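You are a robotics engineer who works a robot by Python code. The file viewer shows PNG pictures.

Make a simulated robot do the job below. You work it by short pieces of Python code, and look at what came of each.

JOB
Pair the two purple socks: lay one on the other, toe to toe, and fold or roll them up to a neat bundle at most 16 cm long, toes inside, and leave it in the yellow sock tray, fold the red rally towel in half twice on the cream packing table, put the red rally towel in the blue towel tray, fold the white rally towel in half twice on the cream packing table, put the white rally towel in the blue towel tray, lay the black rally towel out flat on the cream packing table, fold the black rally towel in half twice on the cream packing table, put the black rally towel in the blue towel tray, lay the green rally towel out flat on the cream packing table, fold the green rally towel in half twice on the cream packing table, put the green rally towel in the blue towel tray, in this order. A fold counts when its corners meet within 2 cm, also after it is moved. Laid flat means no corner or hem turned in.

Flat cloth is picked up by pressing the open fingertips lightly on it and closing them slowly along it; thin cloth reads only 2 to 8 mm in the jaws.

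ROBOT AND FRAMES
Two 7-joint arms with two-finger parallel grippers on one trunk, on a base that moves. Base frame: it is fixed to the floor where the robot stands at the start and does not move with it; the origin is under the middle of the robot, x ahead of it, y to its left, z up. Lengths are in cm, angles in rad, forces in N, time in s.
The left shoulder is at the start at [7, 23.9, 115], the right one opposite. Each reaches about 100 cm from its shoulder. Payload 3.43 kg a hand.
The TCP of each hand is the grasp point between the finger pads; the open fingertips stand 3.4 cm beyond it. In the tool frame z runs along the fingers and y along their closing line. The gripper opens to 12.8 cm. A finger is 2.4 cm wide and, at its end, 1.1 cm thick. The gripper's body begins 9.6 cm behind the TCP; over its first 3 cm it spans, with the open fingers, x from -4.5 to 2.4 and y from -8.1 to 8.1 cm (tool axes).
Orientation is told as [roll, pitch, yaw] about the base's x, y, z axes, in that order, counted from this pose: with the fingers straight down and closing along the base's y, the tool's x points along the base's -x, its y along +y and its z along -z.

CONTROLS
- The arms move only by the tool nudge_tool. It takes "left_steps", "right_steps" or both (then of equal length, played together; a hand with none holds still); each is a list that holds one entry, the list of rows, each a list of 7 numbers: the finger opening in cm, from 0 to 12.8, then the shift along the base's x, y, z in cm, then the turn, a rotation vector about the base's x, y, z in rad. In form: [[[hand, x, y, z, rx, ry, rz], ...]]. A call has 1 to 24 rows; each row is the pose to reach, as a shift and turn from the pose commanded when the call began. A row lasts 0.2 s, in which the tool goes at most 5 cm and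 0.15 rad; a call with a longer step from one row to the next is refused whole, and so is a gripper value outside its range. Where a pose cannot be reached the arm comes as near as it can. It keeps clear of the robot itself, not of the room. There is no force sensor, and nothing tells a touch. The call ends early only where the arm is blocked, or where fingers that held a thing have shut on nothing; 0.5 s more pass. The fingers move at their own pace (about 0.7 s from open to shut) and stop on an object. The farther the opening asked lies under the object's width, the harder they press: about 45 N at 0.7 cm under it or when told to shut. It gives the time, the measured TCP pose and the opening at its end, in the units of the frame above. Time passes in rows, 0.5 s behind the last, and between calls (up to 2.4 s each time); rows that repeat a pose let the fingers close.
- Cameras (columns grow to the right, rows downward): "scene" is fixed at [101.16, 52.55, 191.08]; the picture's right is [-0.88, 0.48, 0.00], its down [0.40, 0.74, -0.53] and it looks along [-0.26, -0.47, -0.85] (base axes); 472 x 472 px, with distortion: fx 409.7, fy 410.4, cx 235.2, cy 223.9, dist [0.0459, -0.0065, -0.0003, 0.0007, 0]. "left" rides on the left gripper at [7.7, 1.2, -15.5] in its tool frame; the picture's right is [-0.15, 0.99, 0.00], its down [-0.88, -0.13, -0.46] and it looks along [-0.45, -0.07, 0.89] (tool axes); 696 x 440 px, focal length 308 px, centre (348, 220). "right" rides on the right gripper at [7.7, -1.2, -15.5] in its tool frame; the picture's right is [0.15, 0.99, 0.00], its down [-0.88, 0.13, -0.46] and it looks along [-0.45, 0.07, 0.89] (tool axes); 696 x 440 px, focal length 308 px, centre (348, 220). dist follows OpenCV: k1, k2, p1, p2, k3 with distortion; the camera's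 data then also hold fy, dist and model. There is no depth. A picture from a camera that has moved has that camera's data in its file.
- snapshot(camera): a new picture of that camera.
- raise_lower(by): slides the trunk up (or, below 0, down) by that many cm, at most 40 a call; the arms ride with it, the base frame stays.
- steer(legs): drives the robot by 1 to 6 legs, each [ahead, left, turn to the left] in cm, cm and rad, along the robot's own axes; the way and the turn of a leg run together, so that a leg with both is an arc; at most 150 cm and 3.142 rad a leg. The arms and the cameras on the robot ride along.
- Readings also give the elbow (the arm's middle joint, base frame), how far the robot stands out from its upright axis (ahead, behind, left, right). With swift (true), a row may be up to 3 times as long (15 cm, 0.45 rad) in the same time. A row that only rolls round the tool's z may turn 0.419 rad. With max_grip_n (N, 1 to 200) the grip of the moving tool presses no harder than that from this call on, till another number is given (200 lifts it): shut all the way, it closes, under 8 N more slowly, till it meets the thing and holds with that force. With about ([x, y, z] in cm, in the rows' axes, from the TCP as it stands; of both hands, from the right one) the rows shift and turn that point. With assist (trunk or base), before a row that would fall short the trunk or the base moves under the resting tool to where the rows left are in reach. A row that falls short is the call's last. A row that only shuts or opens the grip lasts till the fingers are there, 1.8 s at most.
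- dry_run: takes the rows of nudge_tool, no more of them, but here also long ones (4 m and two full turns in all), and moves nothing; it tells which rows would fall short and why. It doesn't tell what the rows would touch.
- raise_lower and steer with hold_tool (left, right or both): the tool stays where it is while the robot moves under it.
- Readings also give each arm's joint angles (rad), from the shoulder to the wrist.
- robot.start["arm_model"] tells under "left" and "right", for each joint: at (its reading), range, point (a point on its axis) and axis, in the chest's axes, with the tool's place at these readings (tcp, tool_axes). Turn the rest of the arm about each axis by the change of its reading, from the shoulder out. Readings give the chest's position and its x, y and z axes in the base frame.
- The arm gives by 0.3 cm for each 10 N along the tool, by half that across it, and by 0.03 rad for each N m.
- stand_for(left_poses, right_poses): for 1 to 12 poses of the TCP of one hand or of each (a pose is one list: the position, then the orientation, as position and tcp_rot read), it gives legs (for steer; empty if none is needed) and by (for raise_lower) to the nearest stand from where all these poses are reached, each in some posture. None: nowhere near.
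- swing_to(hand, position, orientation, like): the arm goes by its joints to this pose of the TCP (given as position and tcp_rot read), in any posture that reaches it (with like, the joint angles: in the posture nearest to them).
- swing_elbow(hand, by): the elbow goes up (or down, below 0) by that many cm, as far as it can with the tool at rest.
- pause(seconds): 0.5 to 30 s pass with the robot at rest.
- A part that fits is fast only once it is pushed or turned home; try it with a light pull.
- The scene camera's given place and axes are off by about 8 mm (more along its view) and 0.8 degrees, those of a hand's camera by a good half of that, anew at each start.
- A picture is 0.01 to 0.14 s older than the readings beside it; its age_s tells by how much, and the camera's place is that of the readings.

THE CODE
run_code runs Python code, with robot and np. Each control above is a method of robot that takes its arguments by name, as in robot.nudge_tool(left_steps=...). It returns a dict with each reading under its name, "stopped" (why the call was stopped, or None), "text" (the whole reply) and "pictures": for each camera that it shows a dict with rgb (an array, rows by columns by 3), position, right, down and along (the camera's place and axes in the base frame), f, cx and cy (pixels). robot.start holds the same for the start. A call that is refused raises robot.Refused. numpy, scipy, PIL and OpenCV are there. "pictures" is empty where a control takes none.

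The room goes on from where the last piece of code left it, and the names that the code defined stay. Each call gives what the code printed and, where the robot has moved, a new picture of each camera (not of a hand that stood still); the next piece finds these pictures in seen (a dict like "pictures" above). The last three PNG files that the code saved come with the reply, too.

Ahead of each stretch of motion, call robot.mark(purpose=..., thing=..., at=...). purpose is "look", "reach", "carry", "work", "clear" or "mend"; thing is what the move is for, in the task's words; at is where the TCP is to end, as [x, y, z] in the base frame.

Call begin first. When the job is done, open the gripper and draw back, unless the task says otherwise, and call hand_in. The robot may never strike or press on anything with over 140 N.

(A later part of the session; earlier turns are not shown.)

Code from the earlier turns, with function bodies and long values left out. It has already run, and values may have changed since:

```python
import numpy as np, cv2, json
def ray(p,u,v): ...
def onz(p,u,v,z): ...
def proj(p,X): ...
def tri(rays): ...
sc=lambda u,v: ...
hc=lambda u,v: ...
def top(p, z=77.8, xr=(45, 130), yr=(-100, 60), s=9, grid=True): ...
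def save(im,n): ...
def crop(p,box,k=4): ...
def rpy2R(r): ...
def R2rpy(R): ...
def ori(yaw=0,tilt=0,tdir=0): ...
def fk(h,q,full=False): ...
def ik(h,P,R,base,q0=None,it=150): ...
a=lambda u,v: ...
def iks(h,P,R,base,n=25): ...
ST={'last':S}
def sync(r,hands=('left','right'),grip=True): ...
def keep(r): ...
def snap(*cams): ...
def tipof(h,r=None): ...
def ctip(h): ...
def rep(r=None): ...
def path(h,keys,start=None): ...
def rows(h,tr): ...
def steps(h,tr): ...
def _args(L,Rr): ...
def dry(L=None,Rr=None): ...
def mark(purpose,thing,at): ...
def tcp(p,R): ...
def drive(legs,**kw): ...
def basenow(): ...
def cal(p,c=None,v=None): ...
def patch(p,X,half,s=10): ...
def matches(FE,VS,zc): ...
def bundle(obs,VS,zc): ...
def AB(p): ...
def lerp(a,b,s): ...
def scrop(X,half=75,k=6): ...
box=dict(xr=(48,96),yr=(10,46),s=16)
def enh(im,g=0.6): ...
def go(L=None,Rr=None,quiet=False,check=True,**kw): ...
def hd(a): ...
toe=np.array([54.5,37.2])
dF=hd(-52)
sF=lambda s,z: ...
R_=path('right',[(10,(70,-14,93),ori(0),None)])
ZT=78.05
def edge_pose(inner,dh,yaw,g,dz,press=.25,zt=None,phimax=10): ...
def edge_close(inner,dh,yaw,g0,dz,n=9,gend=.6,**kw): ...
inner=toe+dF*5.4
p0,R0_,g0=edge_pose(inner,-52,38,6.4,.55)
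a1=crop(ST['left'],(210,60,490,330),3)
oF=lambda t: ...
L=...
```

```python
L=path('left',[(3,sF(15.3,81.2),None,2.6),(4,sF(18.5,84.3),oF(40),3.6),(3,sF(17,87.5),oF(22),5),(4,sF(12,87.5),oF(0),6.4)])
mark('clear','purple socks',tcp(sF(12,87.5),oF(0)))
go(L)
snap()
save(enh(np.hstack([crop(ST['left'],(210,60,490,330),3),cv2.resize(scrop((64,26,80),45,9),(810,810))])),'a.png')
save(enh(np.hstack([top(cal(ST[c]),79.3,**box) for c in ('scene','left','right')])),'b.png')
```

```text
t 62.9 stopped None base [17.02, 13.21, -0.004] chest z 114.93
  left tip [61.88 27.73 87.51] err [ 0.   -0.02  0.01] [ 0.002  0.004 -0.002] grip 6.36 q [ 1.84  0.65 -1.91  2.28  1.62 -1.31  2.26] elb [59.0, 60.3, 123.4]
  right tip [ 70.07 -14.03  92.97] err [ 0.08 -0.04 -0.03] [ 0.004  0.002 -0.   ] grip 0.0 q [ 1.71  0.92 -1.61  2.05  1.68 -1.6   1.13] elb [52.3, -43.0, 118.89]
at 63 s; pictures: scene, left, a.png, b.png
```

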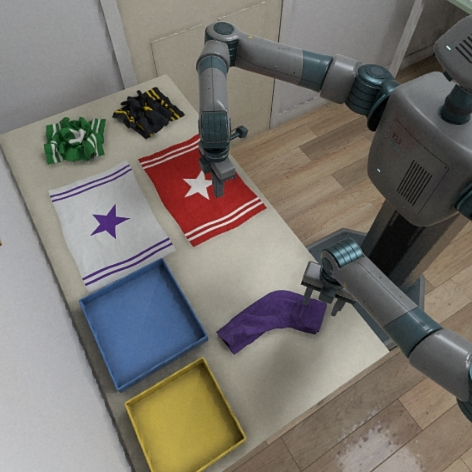

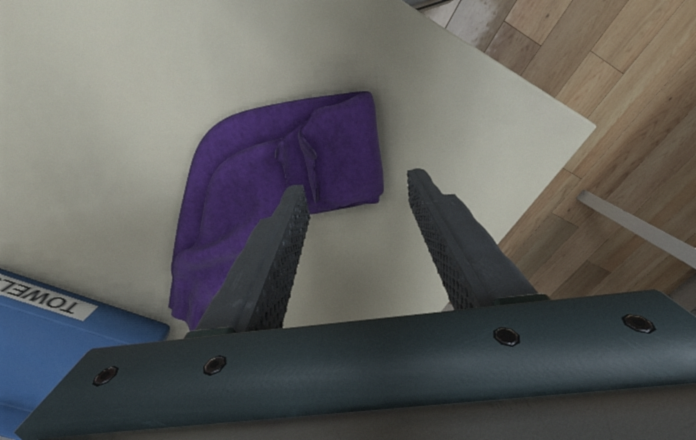

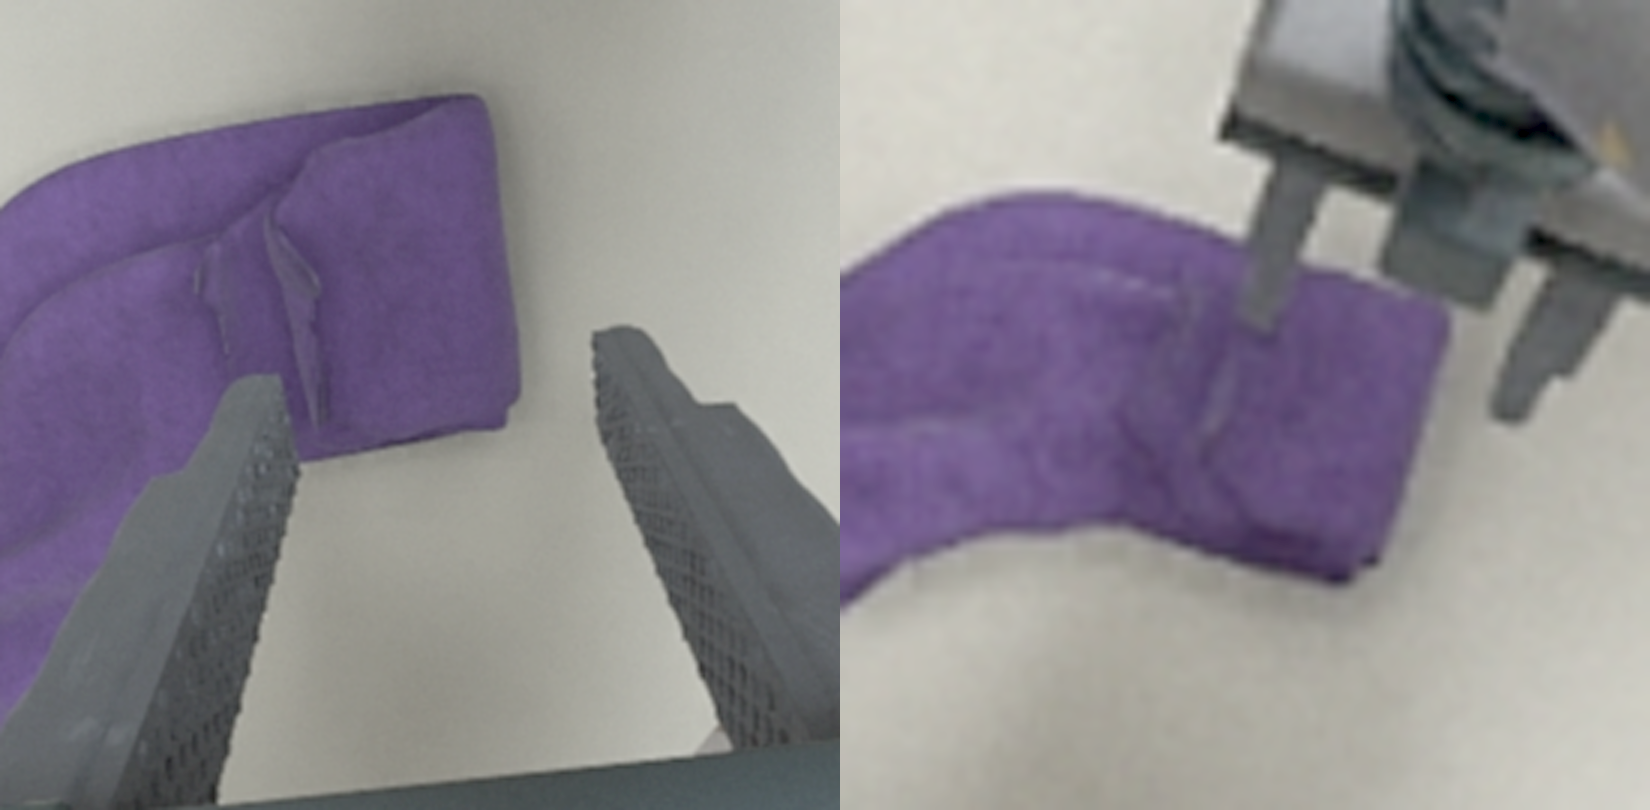

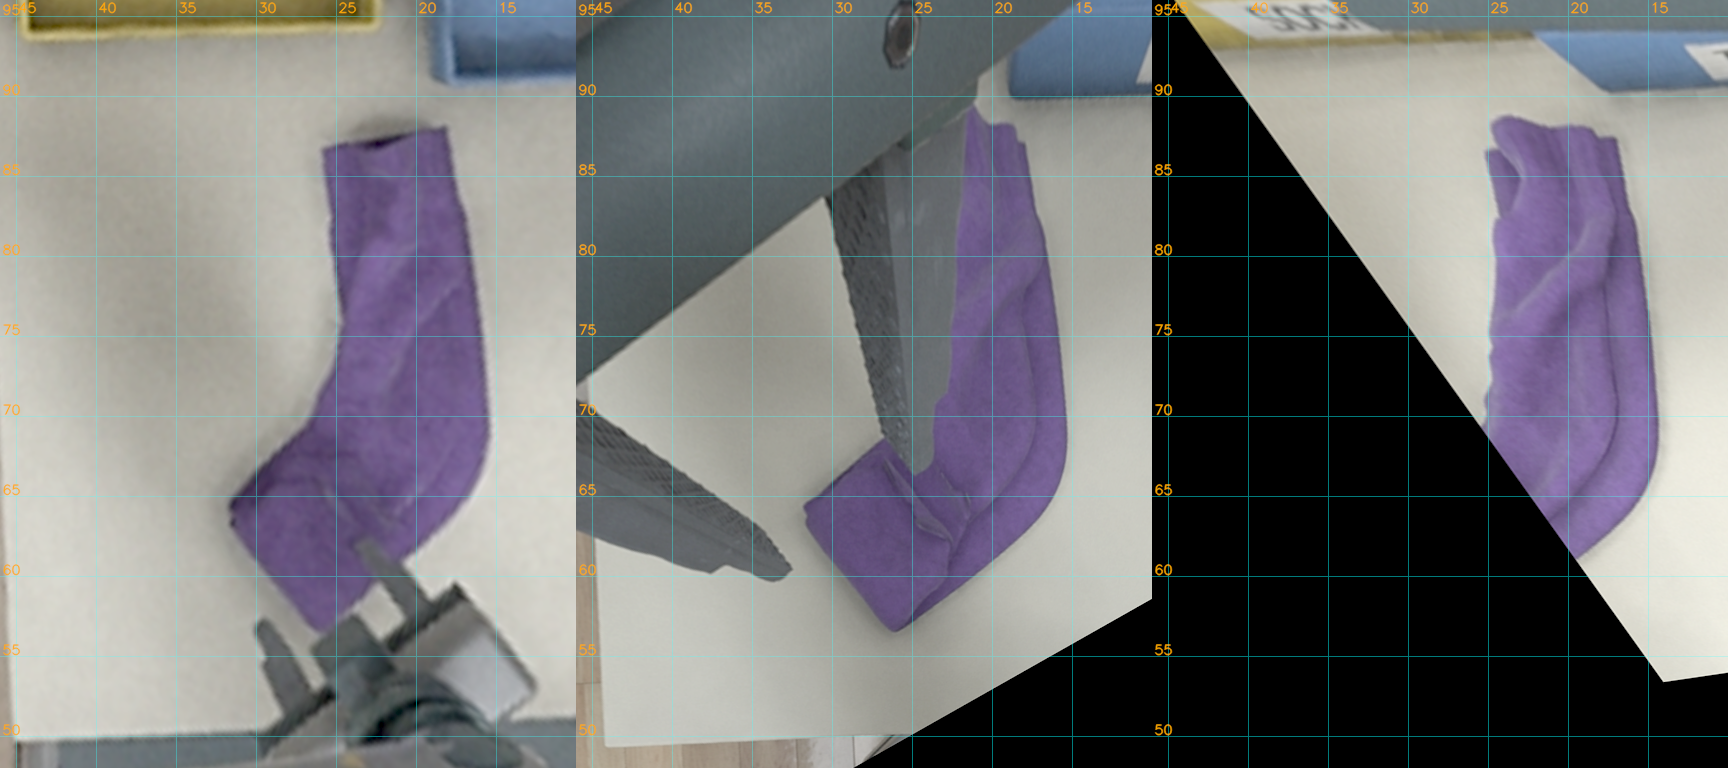

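```python
ZT=78.0
end=np.array([60.4,28.9]);inner=end+hd(-53)*3.7
p0,R0_,g0=edge_pose(inner,-53,37,5.6,.9,press=.15,phimax=14)
L=path('left',[(5,p0+[0,0,3.5],R0_,5.6),(4,p0,None,None)])
L+=[edge_pose(inner,-53,37,g,.9,press=.15,phimax=14) for g in list(np.linspace(5.6,1.25,9)[1:])]
mark('reach','purple socks, folded end',tcp(L[-1][0],L[-1][1]))
go(L)
snap()
save(enh(np.hstack([crop(ST['left'],(210,60,490,330),3),cv2.resize(scrop((64,26,80),45,9),(810,810))])),'a.png')
```

```text
t 66.9 stopped None base [17.03, 13.2, -0.004] chest z 115.51
  left tip [62.25 26.44 78.57] err [-0.03 -0.    0.3 ] [ 0.    -0.006  0.   ] grip 1.2 q [ 1.6   0.75 -1.98  2.37  1.11 -1.11  2.37] elb [57.4, 63.9, 115.3]
  right tip [ 70.   -13.97  93.01] err [0.01 0.02 0.01] [ 0.004  0.002 -0.   ] grip 0.0 q [ 1.7   0.92 -1.61  2.05  1.67 -1.59  1.13] elb [52.4, -43.0, 119.2]
at 67 s; pictures: scene, left, a.png
```

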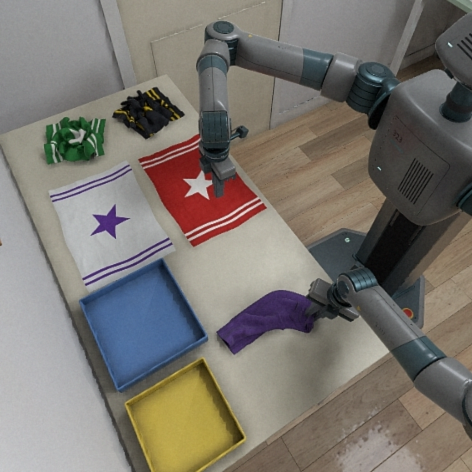

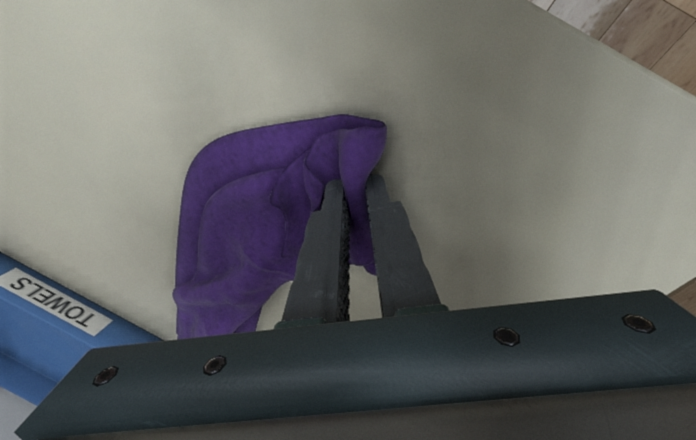

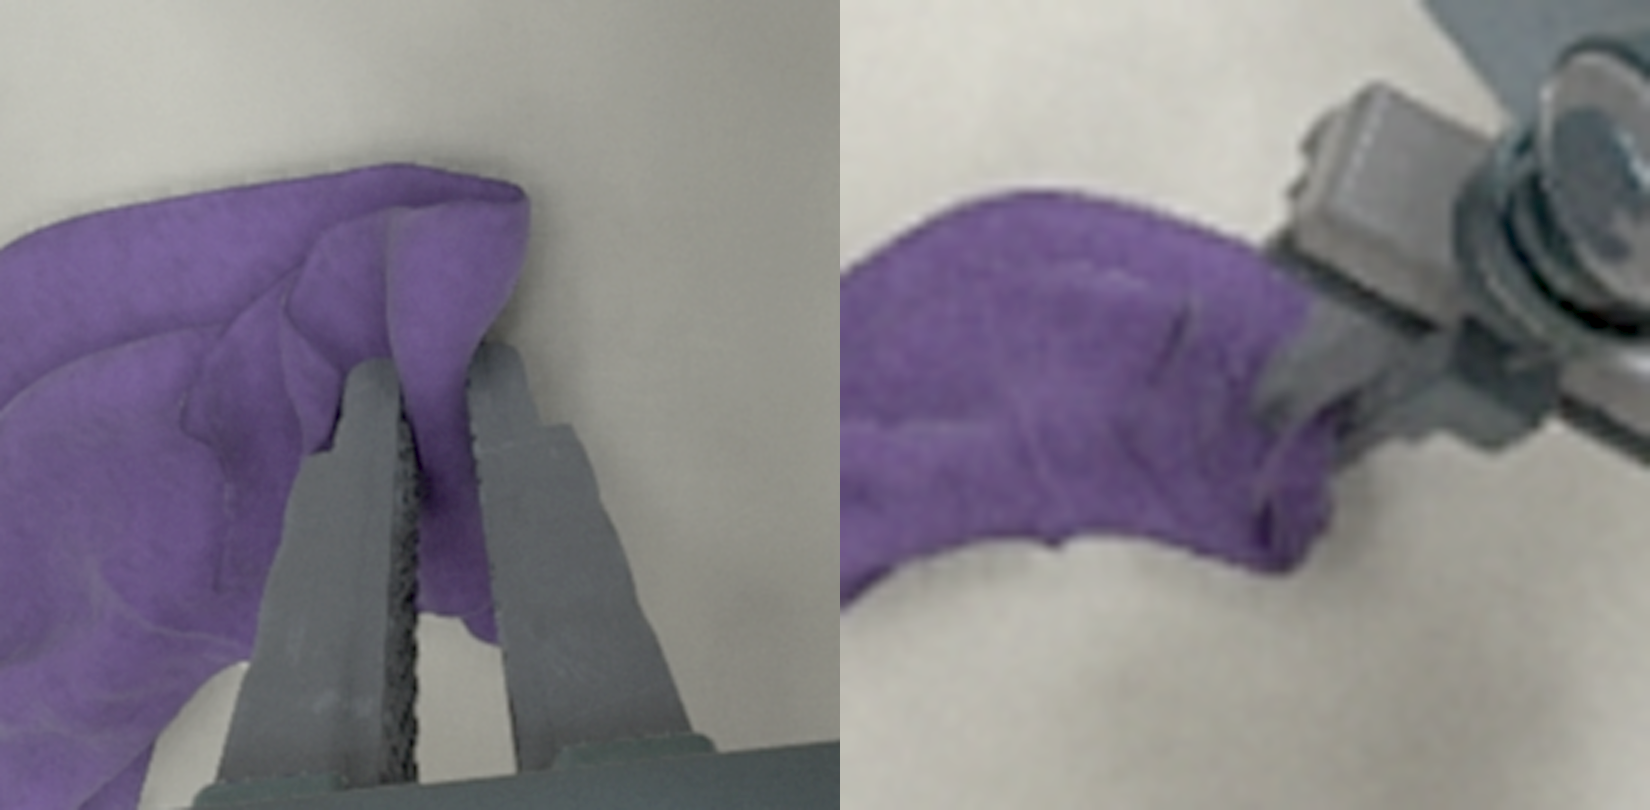

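```python
go(path('left',[(1,None,None,0.0)]),max_grip_n=10)
P0_=ctip('left')[:2];P1_=np.array([76.0,20.7]);n_=(P1_-P0_)
def oM(s,t): return ori(37+61*s,t,180-53+61*s) if t>=0 else ori(37+61*s,-t,-53+61*s)
L=path('left',[(4,(*(P0_+.08*n_),82.5),oM(.1,-4),None),(5,(*(P0_+.42*n_),86.3),oM(.45,12),None),(5,(*(P0_+.82*n_),84.8),oM(.85,30),None),(4,(*P1_,81.8),oM(1,40),None)])
mark('work','purple socks: second fold',tcp(L[-1][0],L[-1][1]))
go(L)
snap()
save(enh(np.hstack([crop(ST['left'],(210,60,490,330),3),cv2.resize(scrop((72,22,80),45,9),(810,810))])),'a.png')
save(enh(np.hstack([top(cal(ST[c]),79.6,**box) for c in ('scene','left','right')])),'b.png')
```

```text
t 67.2 stopped None base [17.03, 13.2, -0.004] chest z 115.51
  left tip [62.29 26.41 78.6 ] err [ 0.03 -0.04  0.33] [ 0.002 -0.002  0.   ] grip 0.96 q [ 1.6   0.75 -1.98  2.37  1.11 -1.11  2.37] elb [57.4, 63.8, 115.3]
  right tip [ 70.01 -13.98  93.  ] err [0.02 0.01 0.  ] [ 0.004  0.002 -0.   ] grip 0.0 q [ 1.7   0.92 -1.61  2.05  1.67 -1.59  1.13] elb [52.4, -43.0, 119.2]
t 71.5 stopped None base [17.03, 13.2, -0.004] chest z 115.49
  left tip [76.   20.58 81.78] err [-0.   -0.12 -0.01] [ 0.002 -0.002 -0.001] grip 0.69 q [ 1.51  0.2  -1.87  0.95  2.23 -1.75  2.41] elb [66.5, 42.3, 112.0]
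  right tip [ 70.05 -14.04  92.97] err [ 0.06 -0.05 -0.03] [ 0.004  0.002 -0.   ] grip 0.0 q [ 1.71  0.92 -1.61  2.05  1.67 -1.59  1.13] elb [52.3, -43.1, 119.3]
at 72 s; pictures: scene, left, a.png, b.png
```

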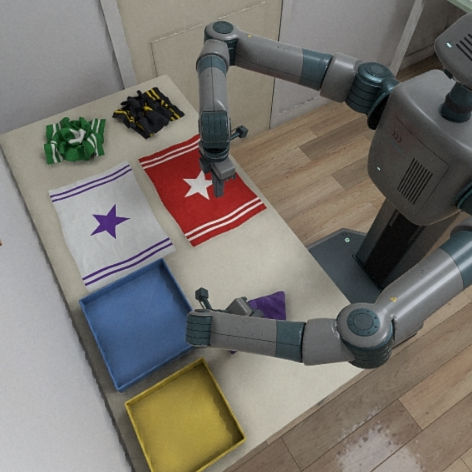

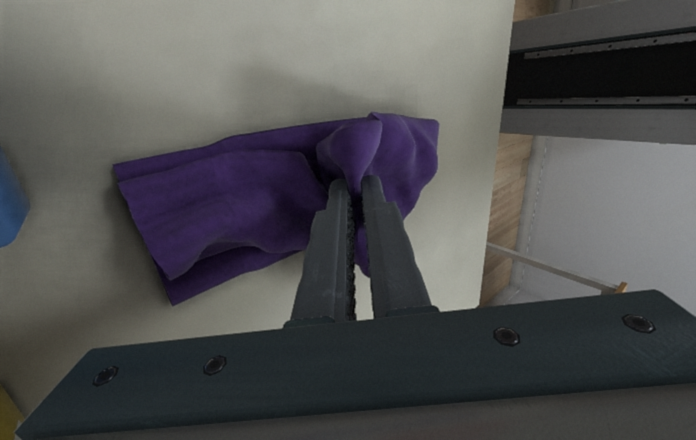

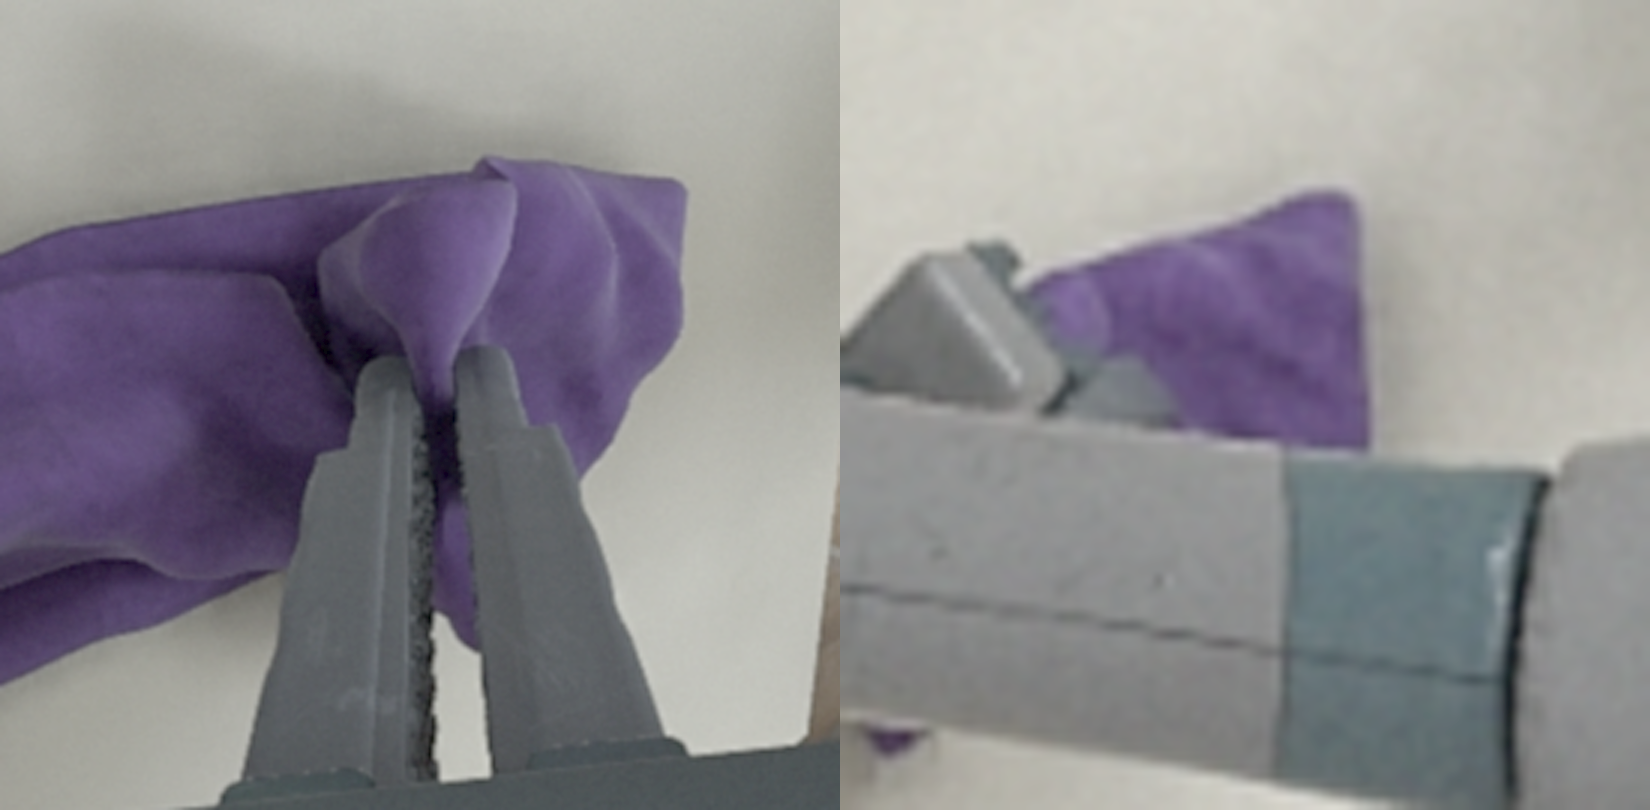

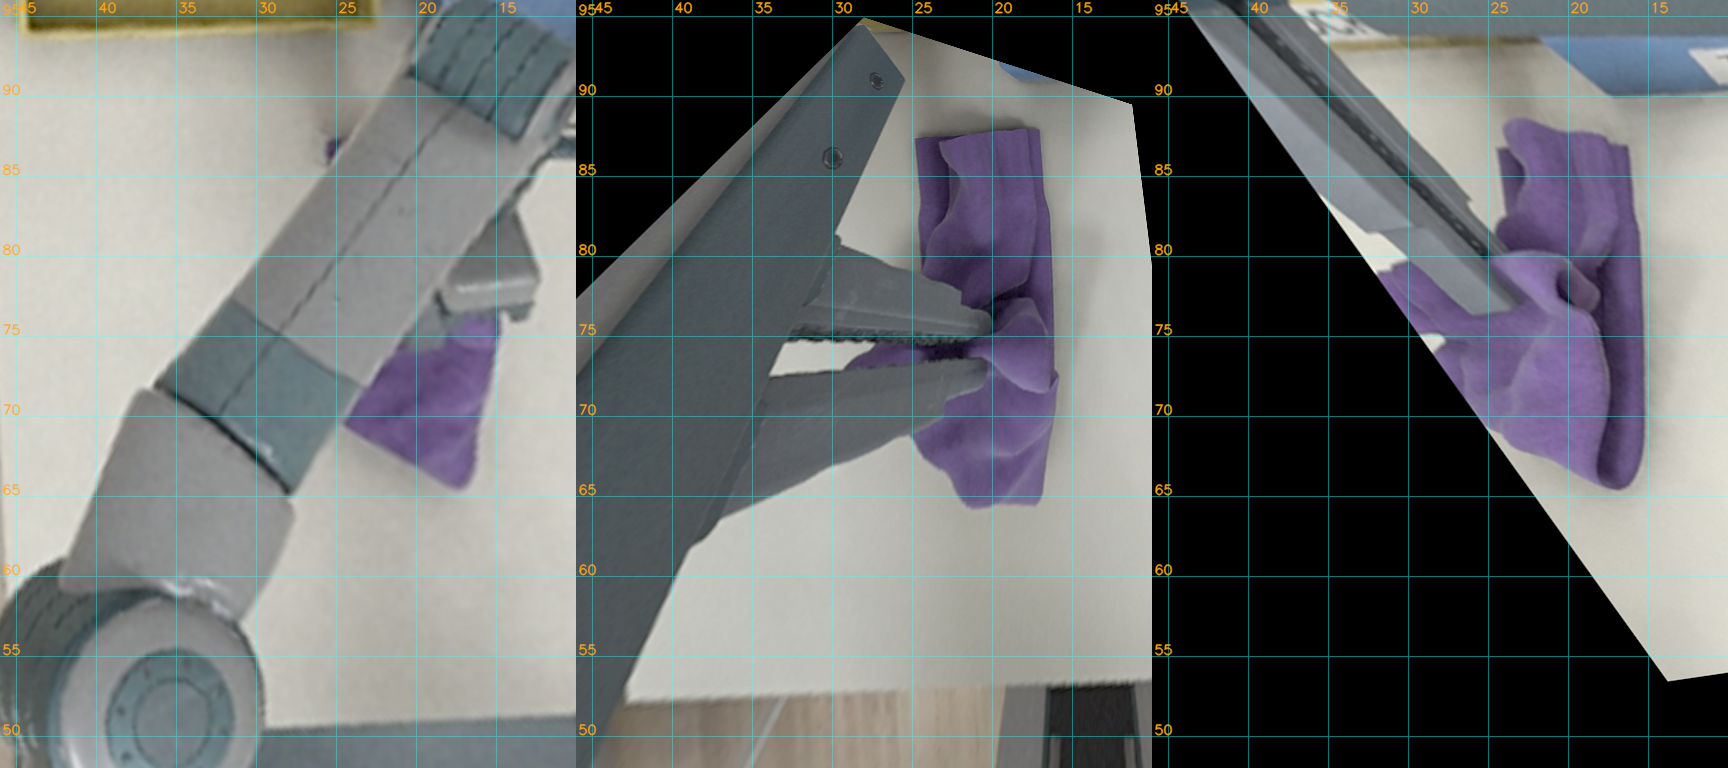

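```python
L=path('left',[(2,(76.1,20.1,81.3),None,None),(3,(76.6,20.1,81.9),None,3.0),(4,(80,20.8,85.5),oM(1,35),4),(6,(82,31,92),ori(65,10,188),7),(7,(81,42,93),ori(12),11.5)])
R_=path('right',[(6,None,None,None),(16,(67.5,18.5,87.5),ori(-81),6.0)])
mark('clear','purple socks',tcp((81,42,93),ori(12)))
go(L,R_)
snap()
save(enh(np.hstack([crop(ST['right'],(210,40,490,310),3),cv2.resize(scrop((76,22,80),45,9),(810,810))])),'a.png')
save(enh(np.hstack([top(cal(ST[c]),79.6,**box) for c in ('scene','left','right')])),'b.png')
```

```text
t 77.0 stopped None base [17.01, 13.21, -0.004] chest z 115.48
  left tip [80.97 42.16 92.98] err [-0.03  0.14 -0.02] [ 0.005  0.001 -0.   ] grip 11.52 q [ 1.81  0.78 -1.81  1.66  1.73 -1.49  1.06] elb [55.8, 64.8, 122.5]
  right tip [67.55 18.68 87.49] err [ 0.06  0.18 -0.01] [ 0.001  0.004 -0.003] grip 6.0 q [ 1.93  0.09 -2.02  1.83  1.84 -1.1   3.01] elb [64.7, -12.0, 129.3]
at 77 s; pictures: scene, right, left, a.png, b.png
```

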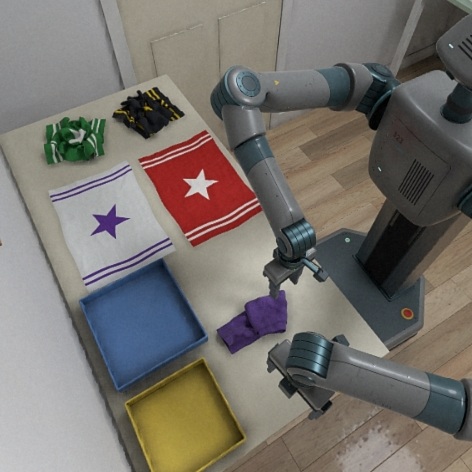

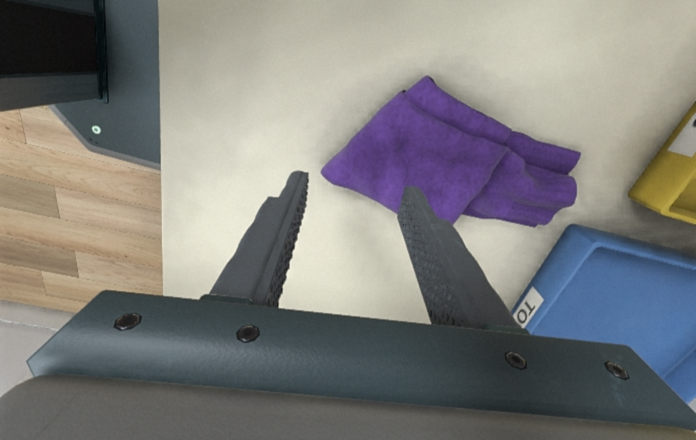

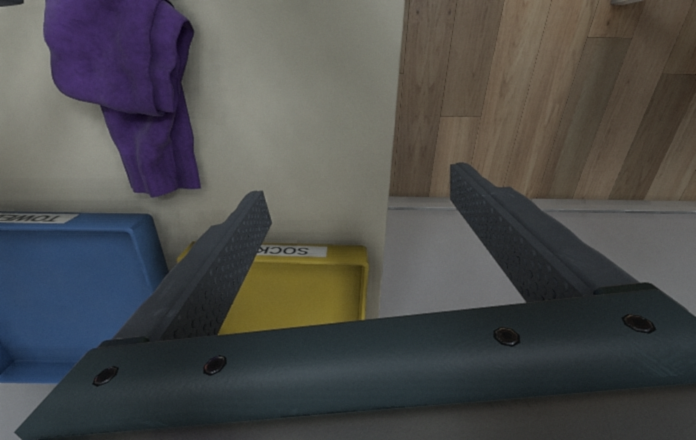

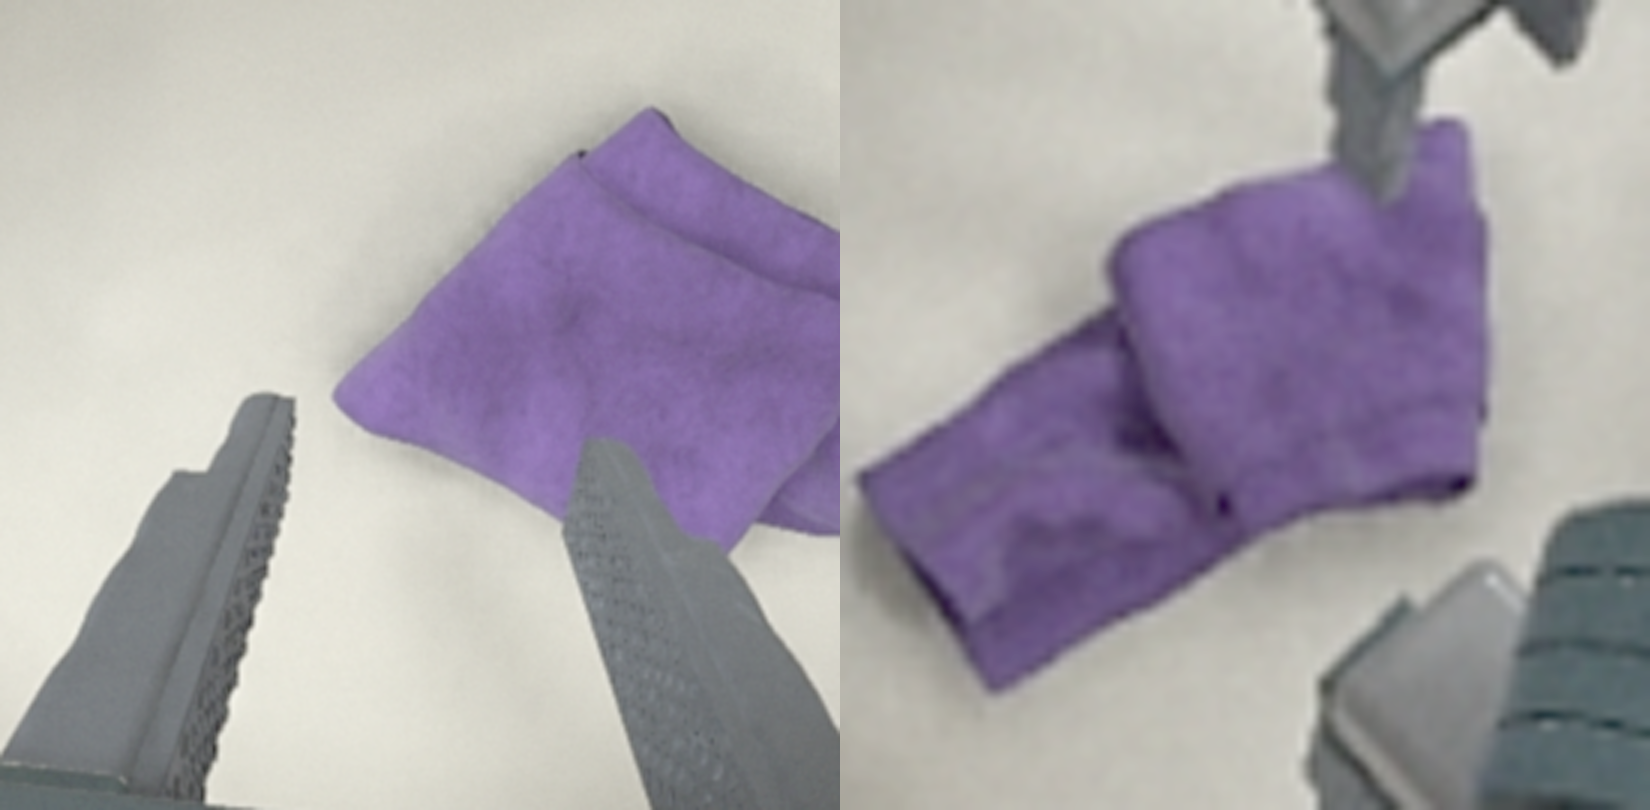

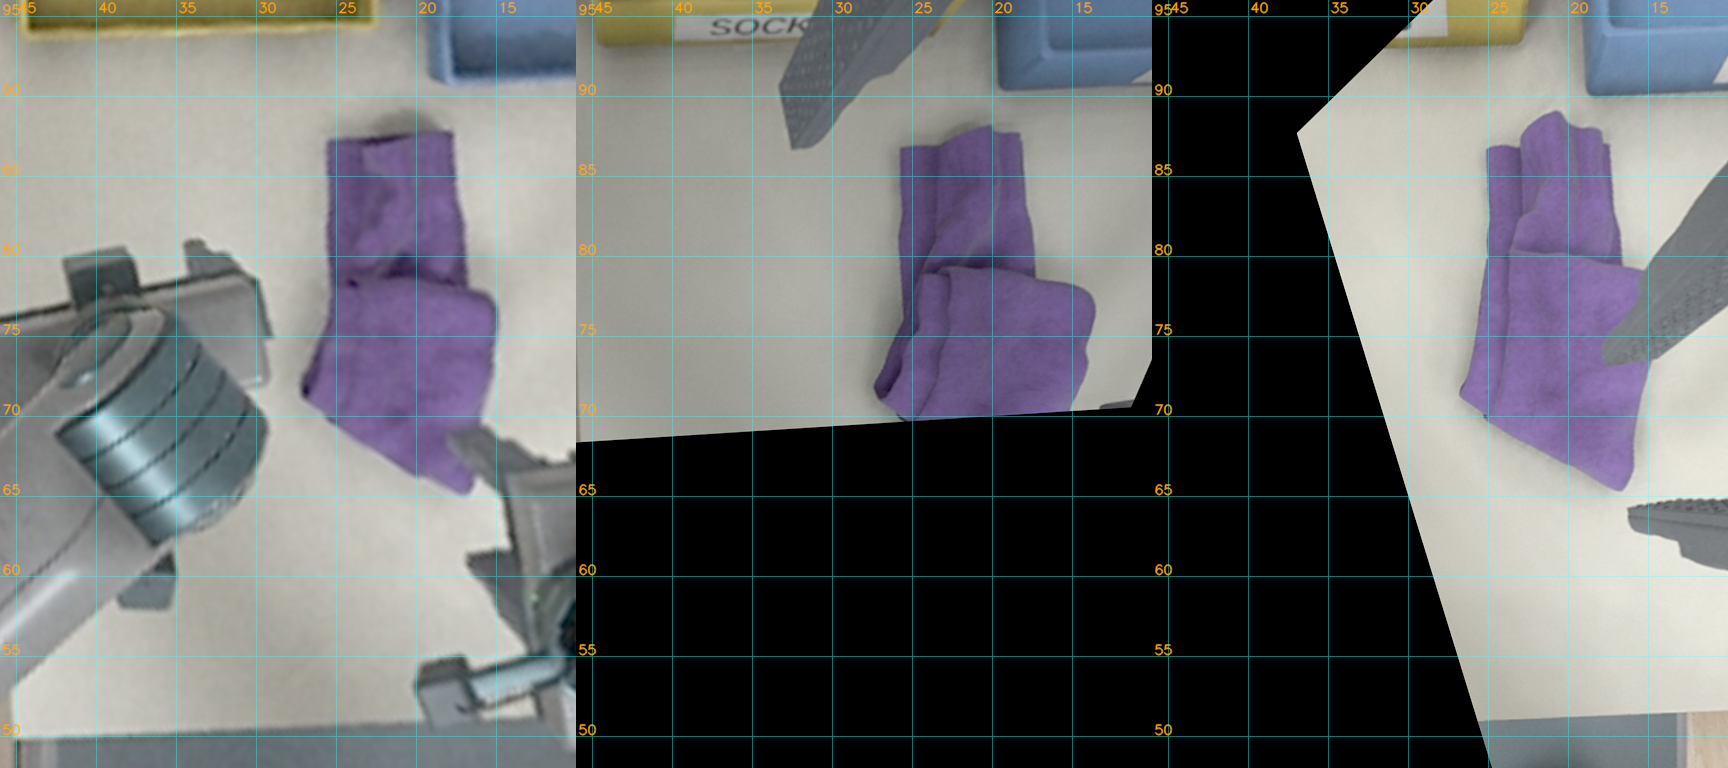

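```python
inner=np.array([71.2,20.6])
p0,R0_,g0=edge_pose(inner,9,-79,6.0,.9,press=.15,phimax=12)
R_=path('right',[(4,p0+[0,0,3.2],R0_,6.0),(4,p0,None,None)])
R_+=[edge_pose(inner,9,-79,g,.9,press=.15,phimax=12) for g in list(np.linspace(6,1.2,9)[1:])]
R_+=[(R_[-1][0],R_[-1][1],0.0)]*2
mark('reach','purple socks, heel end',tcp(R_[-1][0],R_[-1][1]))
go(None,R_,max_grip_n=10)
snap()
save(enh(np.hstack([crop(ST['right'],(230,40,540,310),3),cv2.resize(scrop((76,22,80),45,9),(810,810))])),'a.png')
```

```text
Traceback (most recent call last):
  File "code27", line 8, in <module>
    go(None,R_,max_grip_n=10)
    ~~^^^^^^^^^^^^^^^^^^^^^^^
  File "code19", line 10, in go
    if 'every row is in reach' not in d['text']: raise RuntimeError('dry: '+d['text'])
                                                 ^^^^^^^^^^^^^^^^^^^^^^^^^^^^^^^^^^^^^
RuntimeError: dry: right hand would fall short: row 12, 13, 14, 15, 16, 17, 18 (row 12: joint 3, 7 at its end (1 is at the shoulder); short by 0.4 cm and 0.052 rad; another posture of the arm reaches the last pose; with assist the robot looks for a place from which the rows are in reach)
at 77 s; pictures: scene
```

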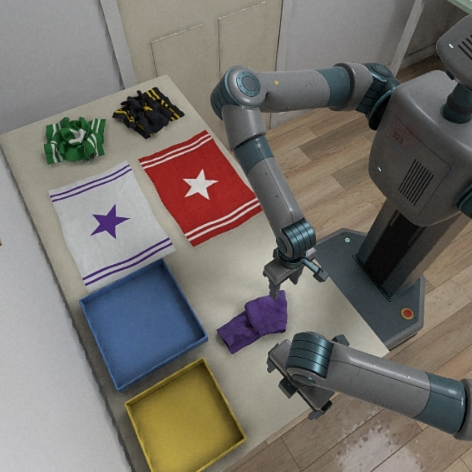

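```python
inner=np.array([71.3,19.8])
p0,R0_,g0=edge_pose(inner,-17,73,5.8,.9,press=.15,phimax=12)
R_=path('right',[(10,(68,19.6,85.5),ori(0),5.8),(9,p0+[0,0,3.6],R0_,5.8),(4,p0,None,None)])
R_+=[edge_pose(inner,-17,73,g,.9,press=.15,phimax=12) for g in list(np.linspace(5.8,1.2,9)[1:])]
R_+=[(R_[-1][0],R_[-1][1],0.0)]*2
mark('reach','purple socks, heel end',tcp(R_[-1][0],R_[-1][1]))
go(None,R_,max_grip_n=10)
snap()
save(enh(np.hstack([crop(ST['right'],(150,40,490,310),3),cv2.resize(scrop((76,22,80),45,9),(810,810))])),'a.png')
```

```text
t 87.0 stopped None base [17.03, 13.2, -0.004] chest z 115.51
  left tip [80.99 42.12 93.  ] err [-0.01  0.11  0.  ] [0.002 0.    0.002] grip 11.52 q [ 1.81  0.78 -1.81  1.66  1.73 -1.49  1.06] elb [55.8, 64.9, 122.5]
  right tip [70.83 19.95 78.6 ] err [ 0.08 -0.02  0.39] [-0.    -0.007 -0.002] grip 0.87 q [ 1.72  0.01 -2.04  1.8   1.41 -1.19  0.55] elb [66.6, -8.5, 120.7]
at 87 s; pictures: scene, right, a.png
```

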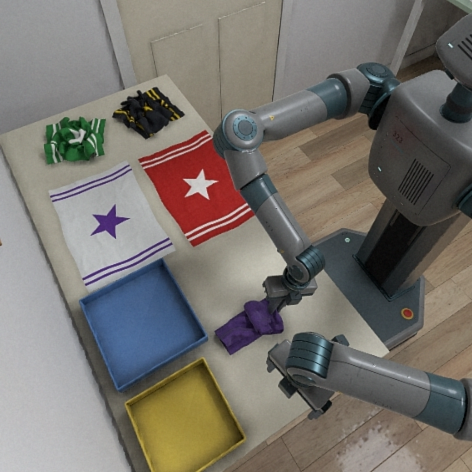

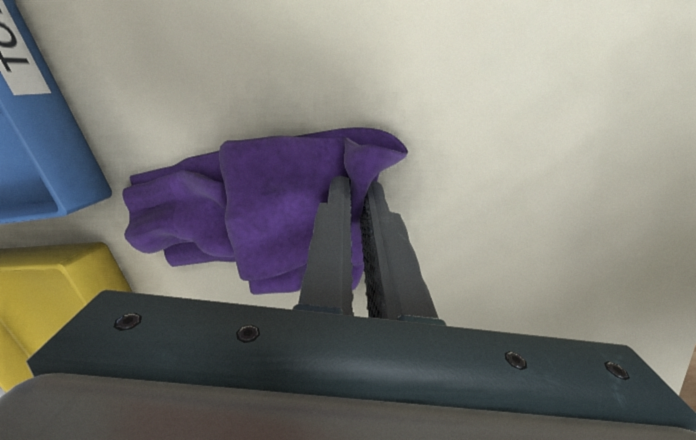

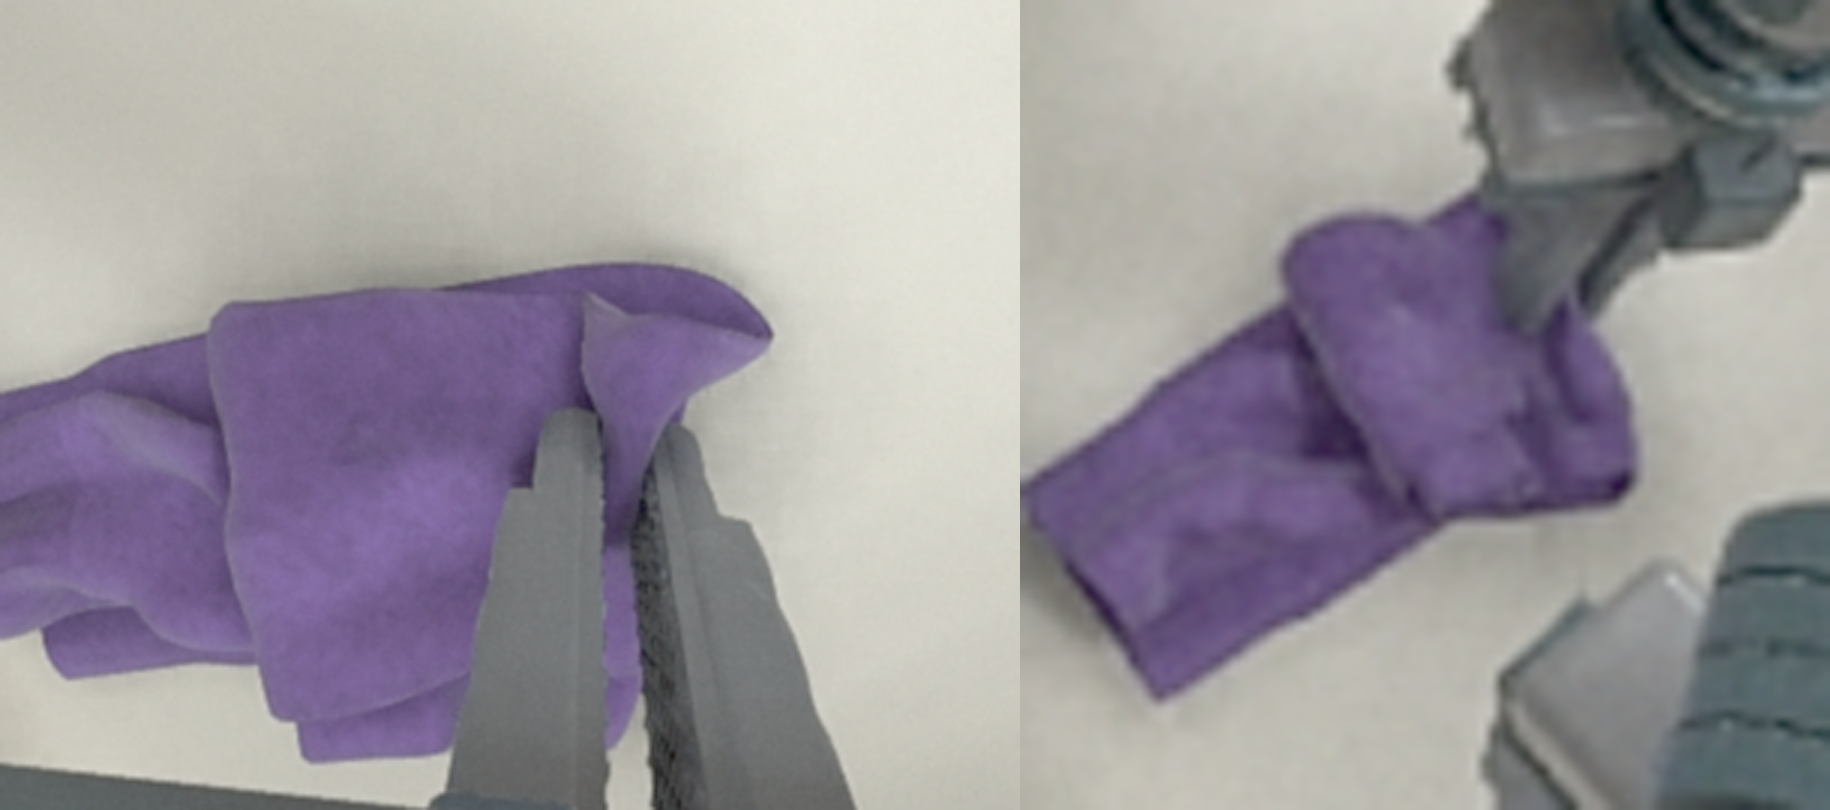

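```python
def oN(s,t): return ori(73+36*s,t,180-17+36*s) if t>=0 else ori(73+36*s,-t,-17+36*s)
R_=path('right',[(4,(72,20,82.5),oN(.1,-6),None),(4,(76.3,20.5,85.6),oN(.45,6),None),(4,(81,21,85.2),oN(.85,17),None),(3,(83,21.2,83),oN(1,20),None)])
mark('work','purple socks: last fold',tcp(R_[-1][0],R_[-1][1]))
go(None,R_)
snap()
save(enh(np.hstack([crop(ST['right'],(200,40,540,310),3),cv2.resize(scrop((80,22,80),45,9),(810,810))])),'a.png')
save(enh(np.hstack([top(cal(ST[c]),80,**box) for c in ('scene','left','right')])),'b.png')
```

```text
t 90.8 stopped None base [17.03, 13.21, -0.004] chest z 115.46
  left tip [81.   42.14 92.99] err [ 0.    0.13 -0.01] [0.002 0.    0.002] grip 11.52 q [ 1.81  0.78 -1.81  1.66  1.73 -1.49  1.06] elb [55.8, 64.9, 122.5]
  right tip [83.17 21.26 83.01] err [0.18 0.05 0.01] [ 0.001  0.002 -0.   ] grip 0.84 q [ 1.52 -0.31 -1.83  0.39  1.9  -1.76 -1.2 ] elb [63.7, 5.0, 112.7]
at 91 s; pictures: scene, right, a.png, b.png
```

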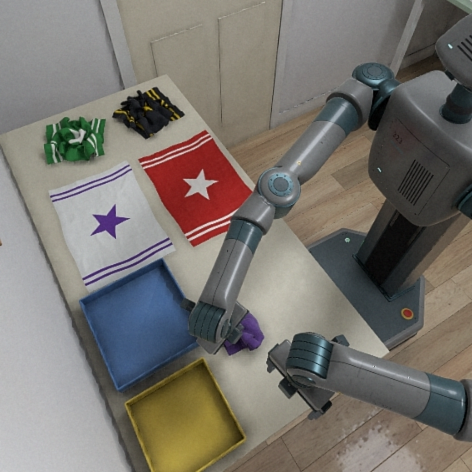

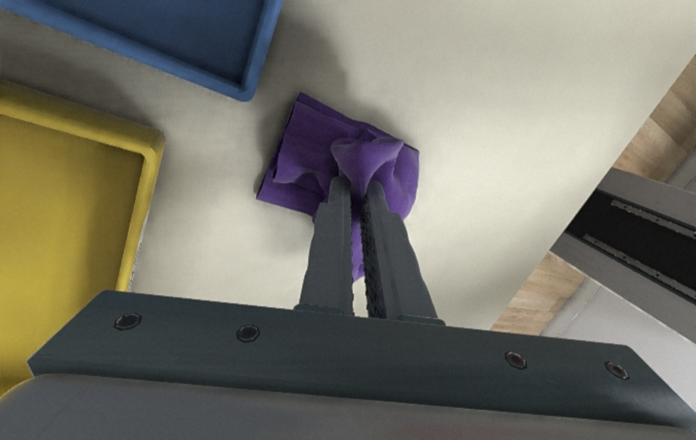

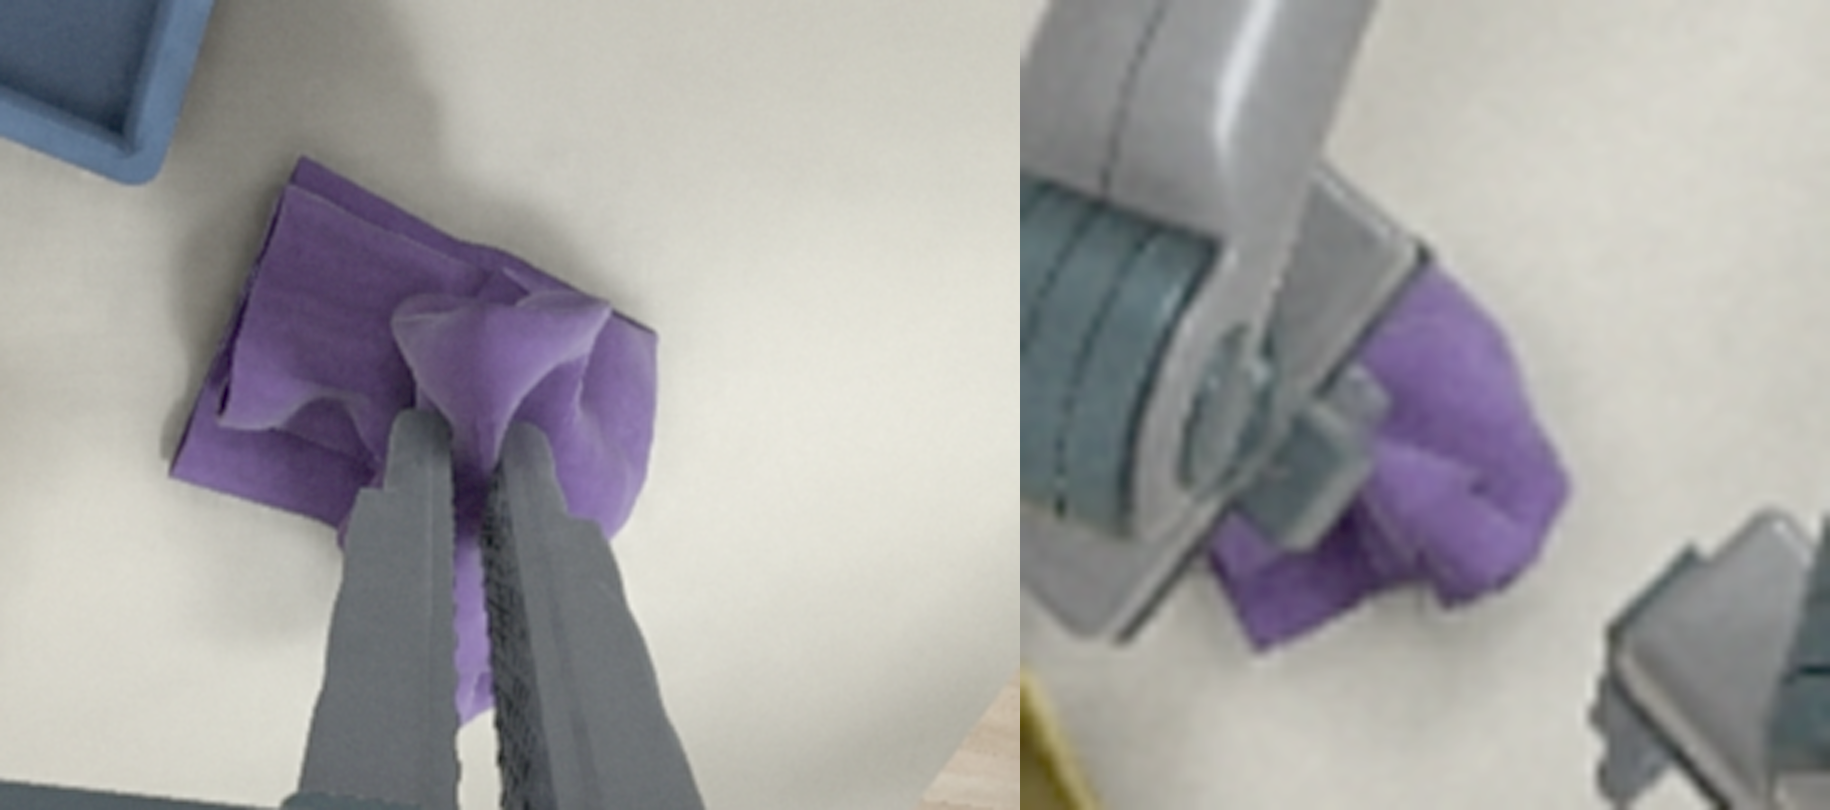

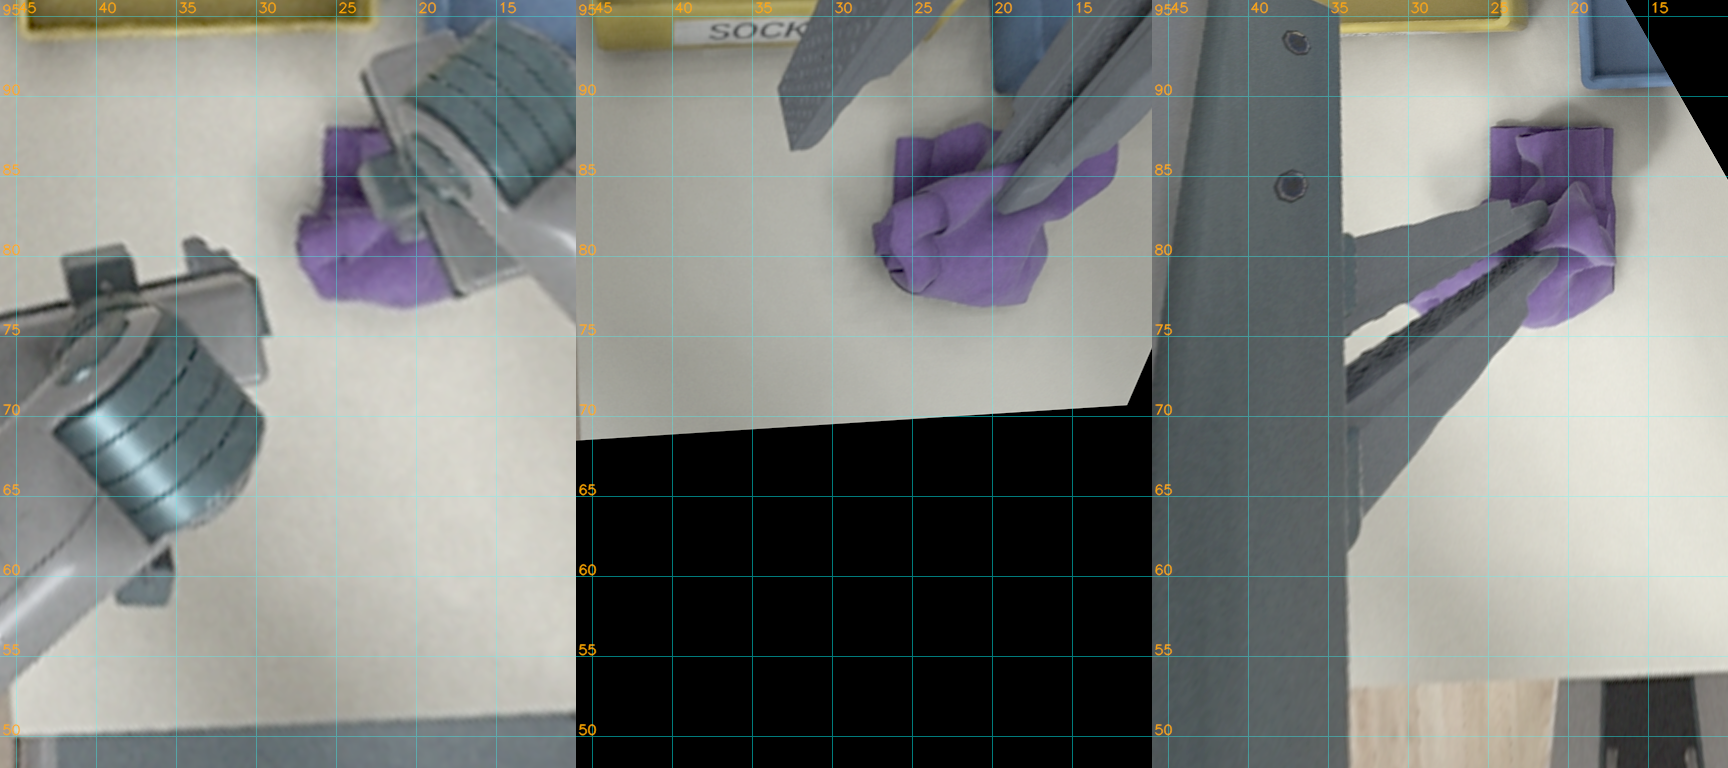

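```python
R_=path('right',[(4,(84.6,20.9,81.6),ori(104,14,195),None),(3,(85.3,21,82.0),None,3.4),(4,(86.3,20.5,87),ori(100,8,195),4.5),(7,(81,3,93),ori(50),5),(6,(76,-14,94),ori(5),5)])
L=path('left',[(14,None,None,None),(10,(80,25,90),ori(4),12.8)])
mark('clear','purple socks',tcp(R_[-1][0],R_[-1][1]))
go(L,R_)
snap()
save(enh(np.hstack([crop(ST['left'],(200,20,540,290),3),cv2.resize(scrop((82,22,80),45,9),(810,810))])),'a.png')
box2=dict(xr=(66,100),yr=(6,40),s=16)
save(enh(np.hstack([top(cal(ST[c]),80,**box2) for c in ('scene','left','right')])),'b.png')
```

```text
t 96.7 stopped None base [17.02, 13.2, -0.004] chest z 115.6
  left tip [79.98 24.99 89.97] err [-0.02 -0.04 -0.03] [0.009 0.001 0.005] grip 12.57 q [ 1.75  0.48 -1.8   1.66  1.71 -1.42  1.23] elb [62.9, 54.0, 122.0]
  right tip [ 75.97 -14.17  93.96] err [-0.02 -0.16 -0.04] [-0.002  0.002 -0.   ] grip 4.86 q [ 2.03  0.78 -2.08  1.85  1.84 -1.32  0.87] elb [53.9, -38.9, 128.8]
at 97 s; pictures: scene, right, left, a.png, b.png
```

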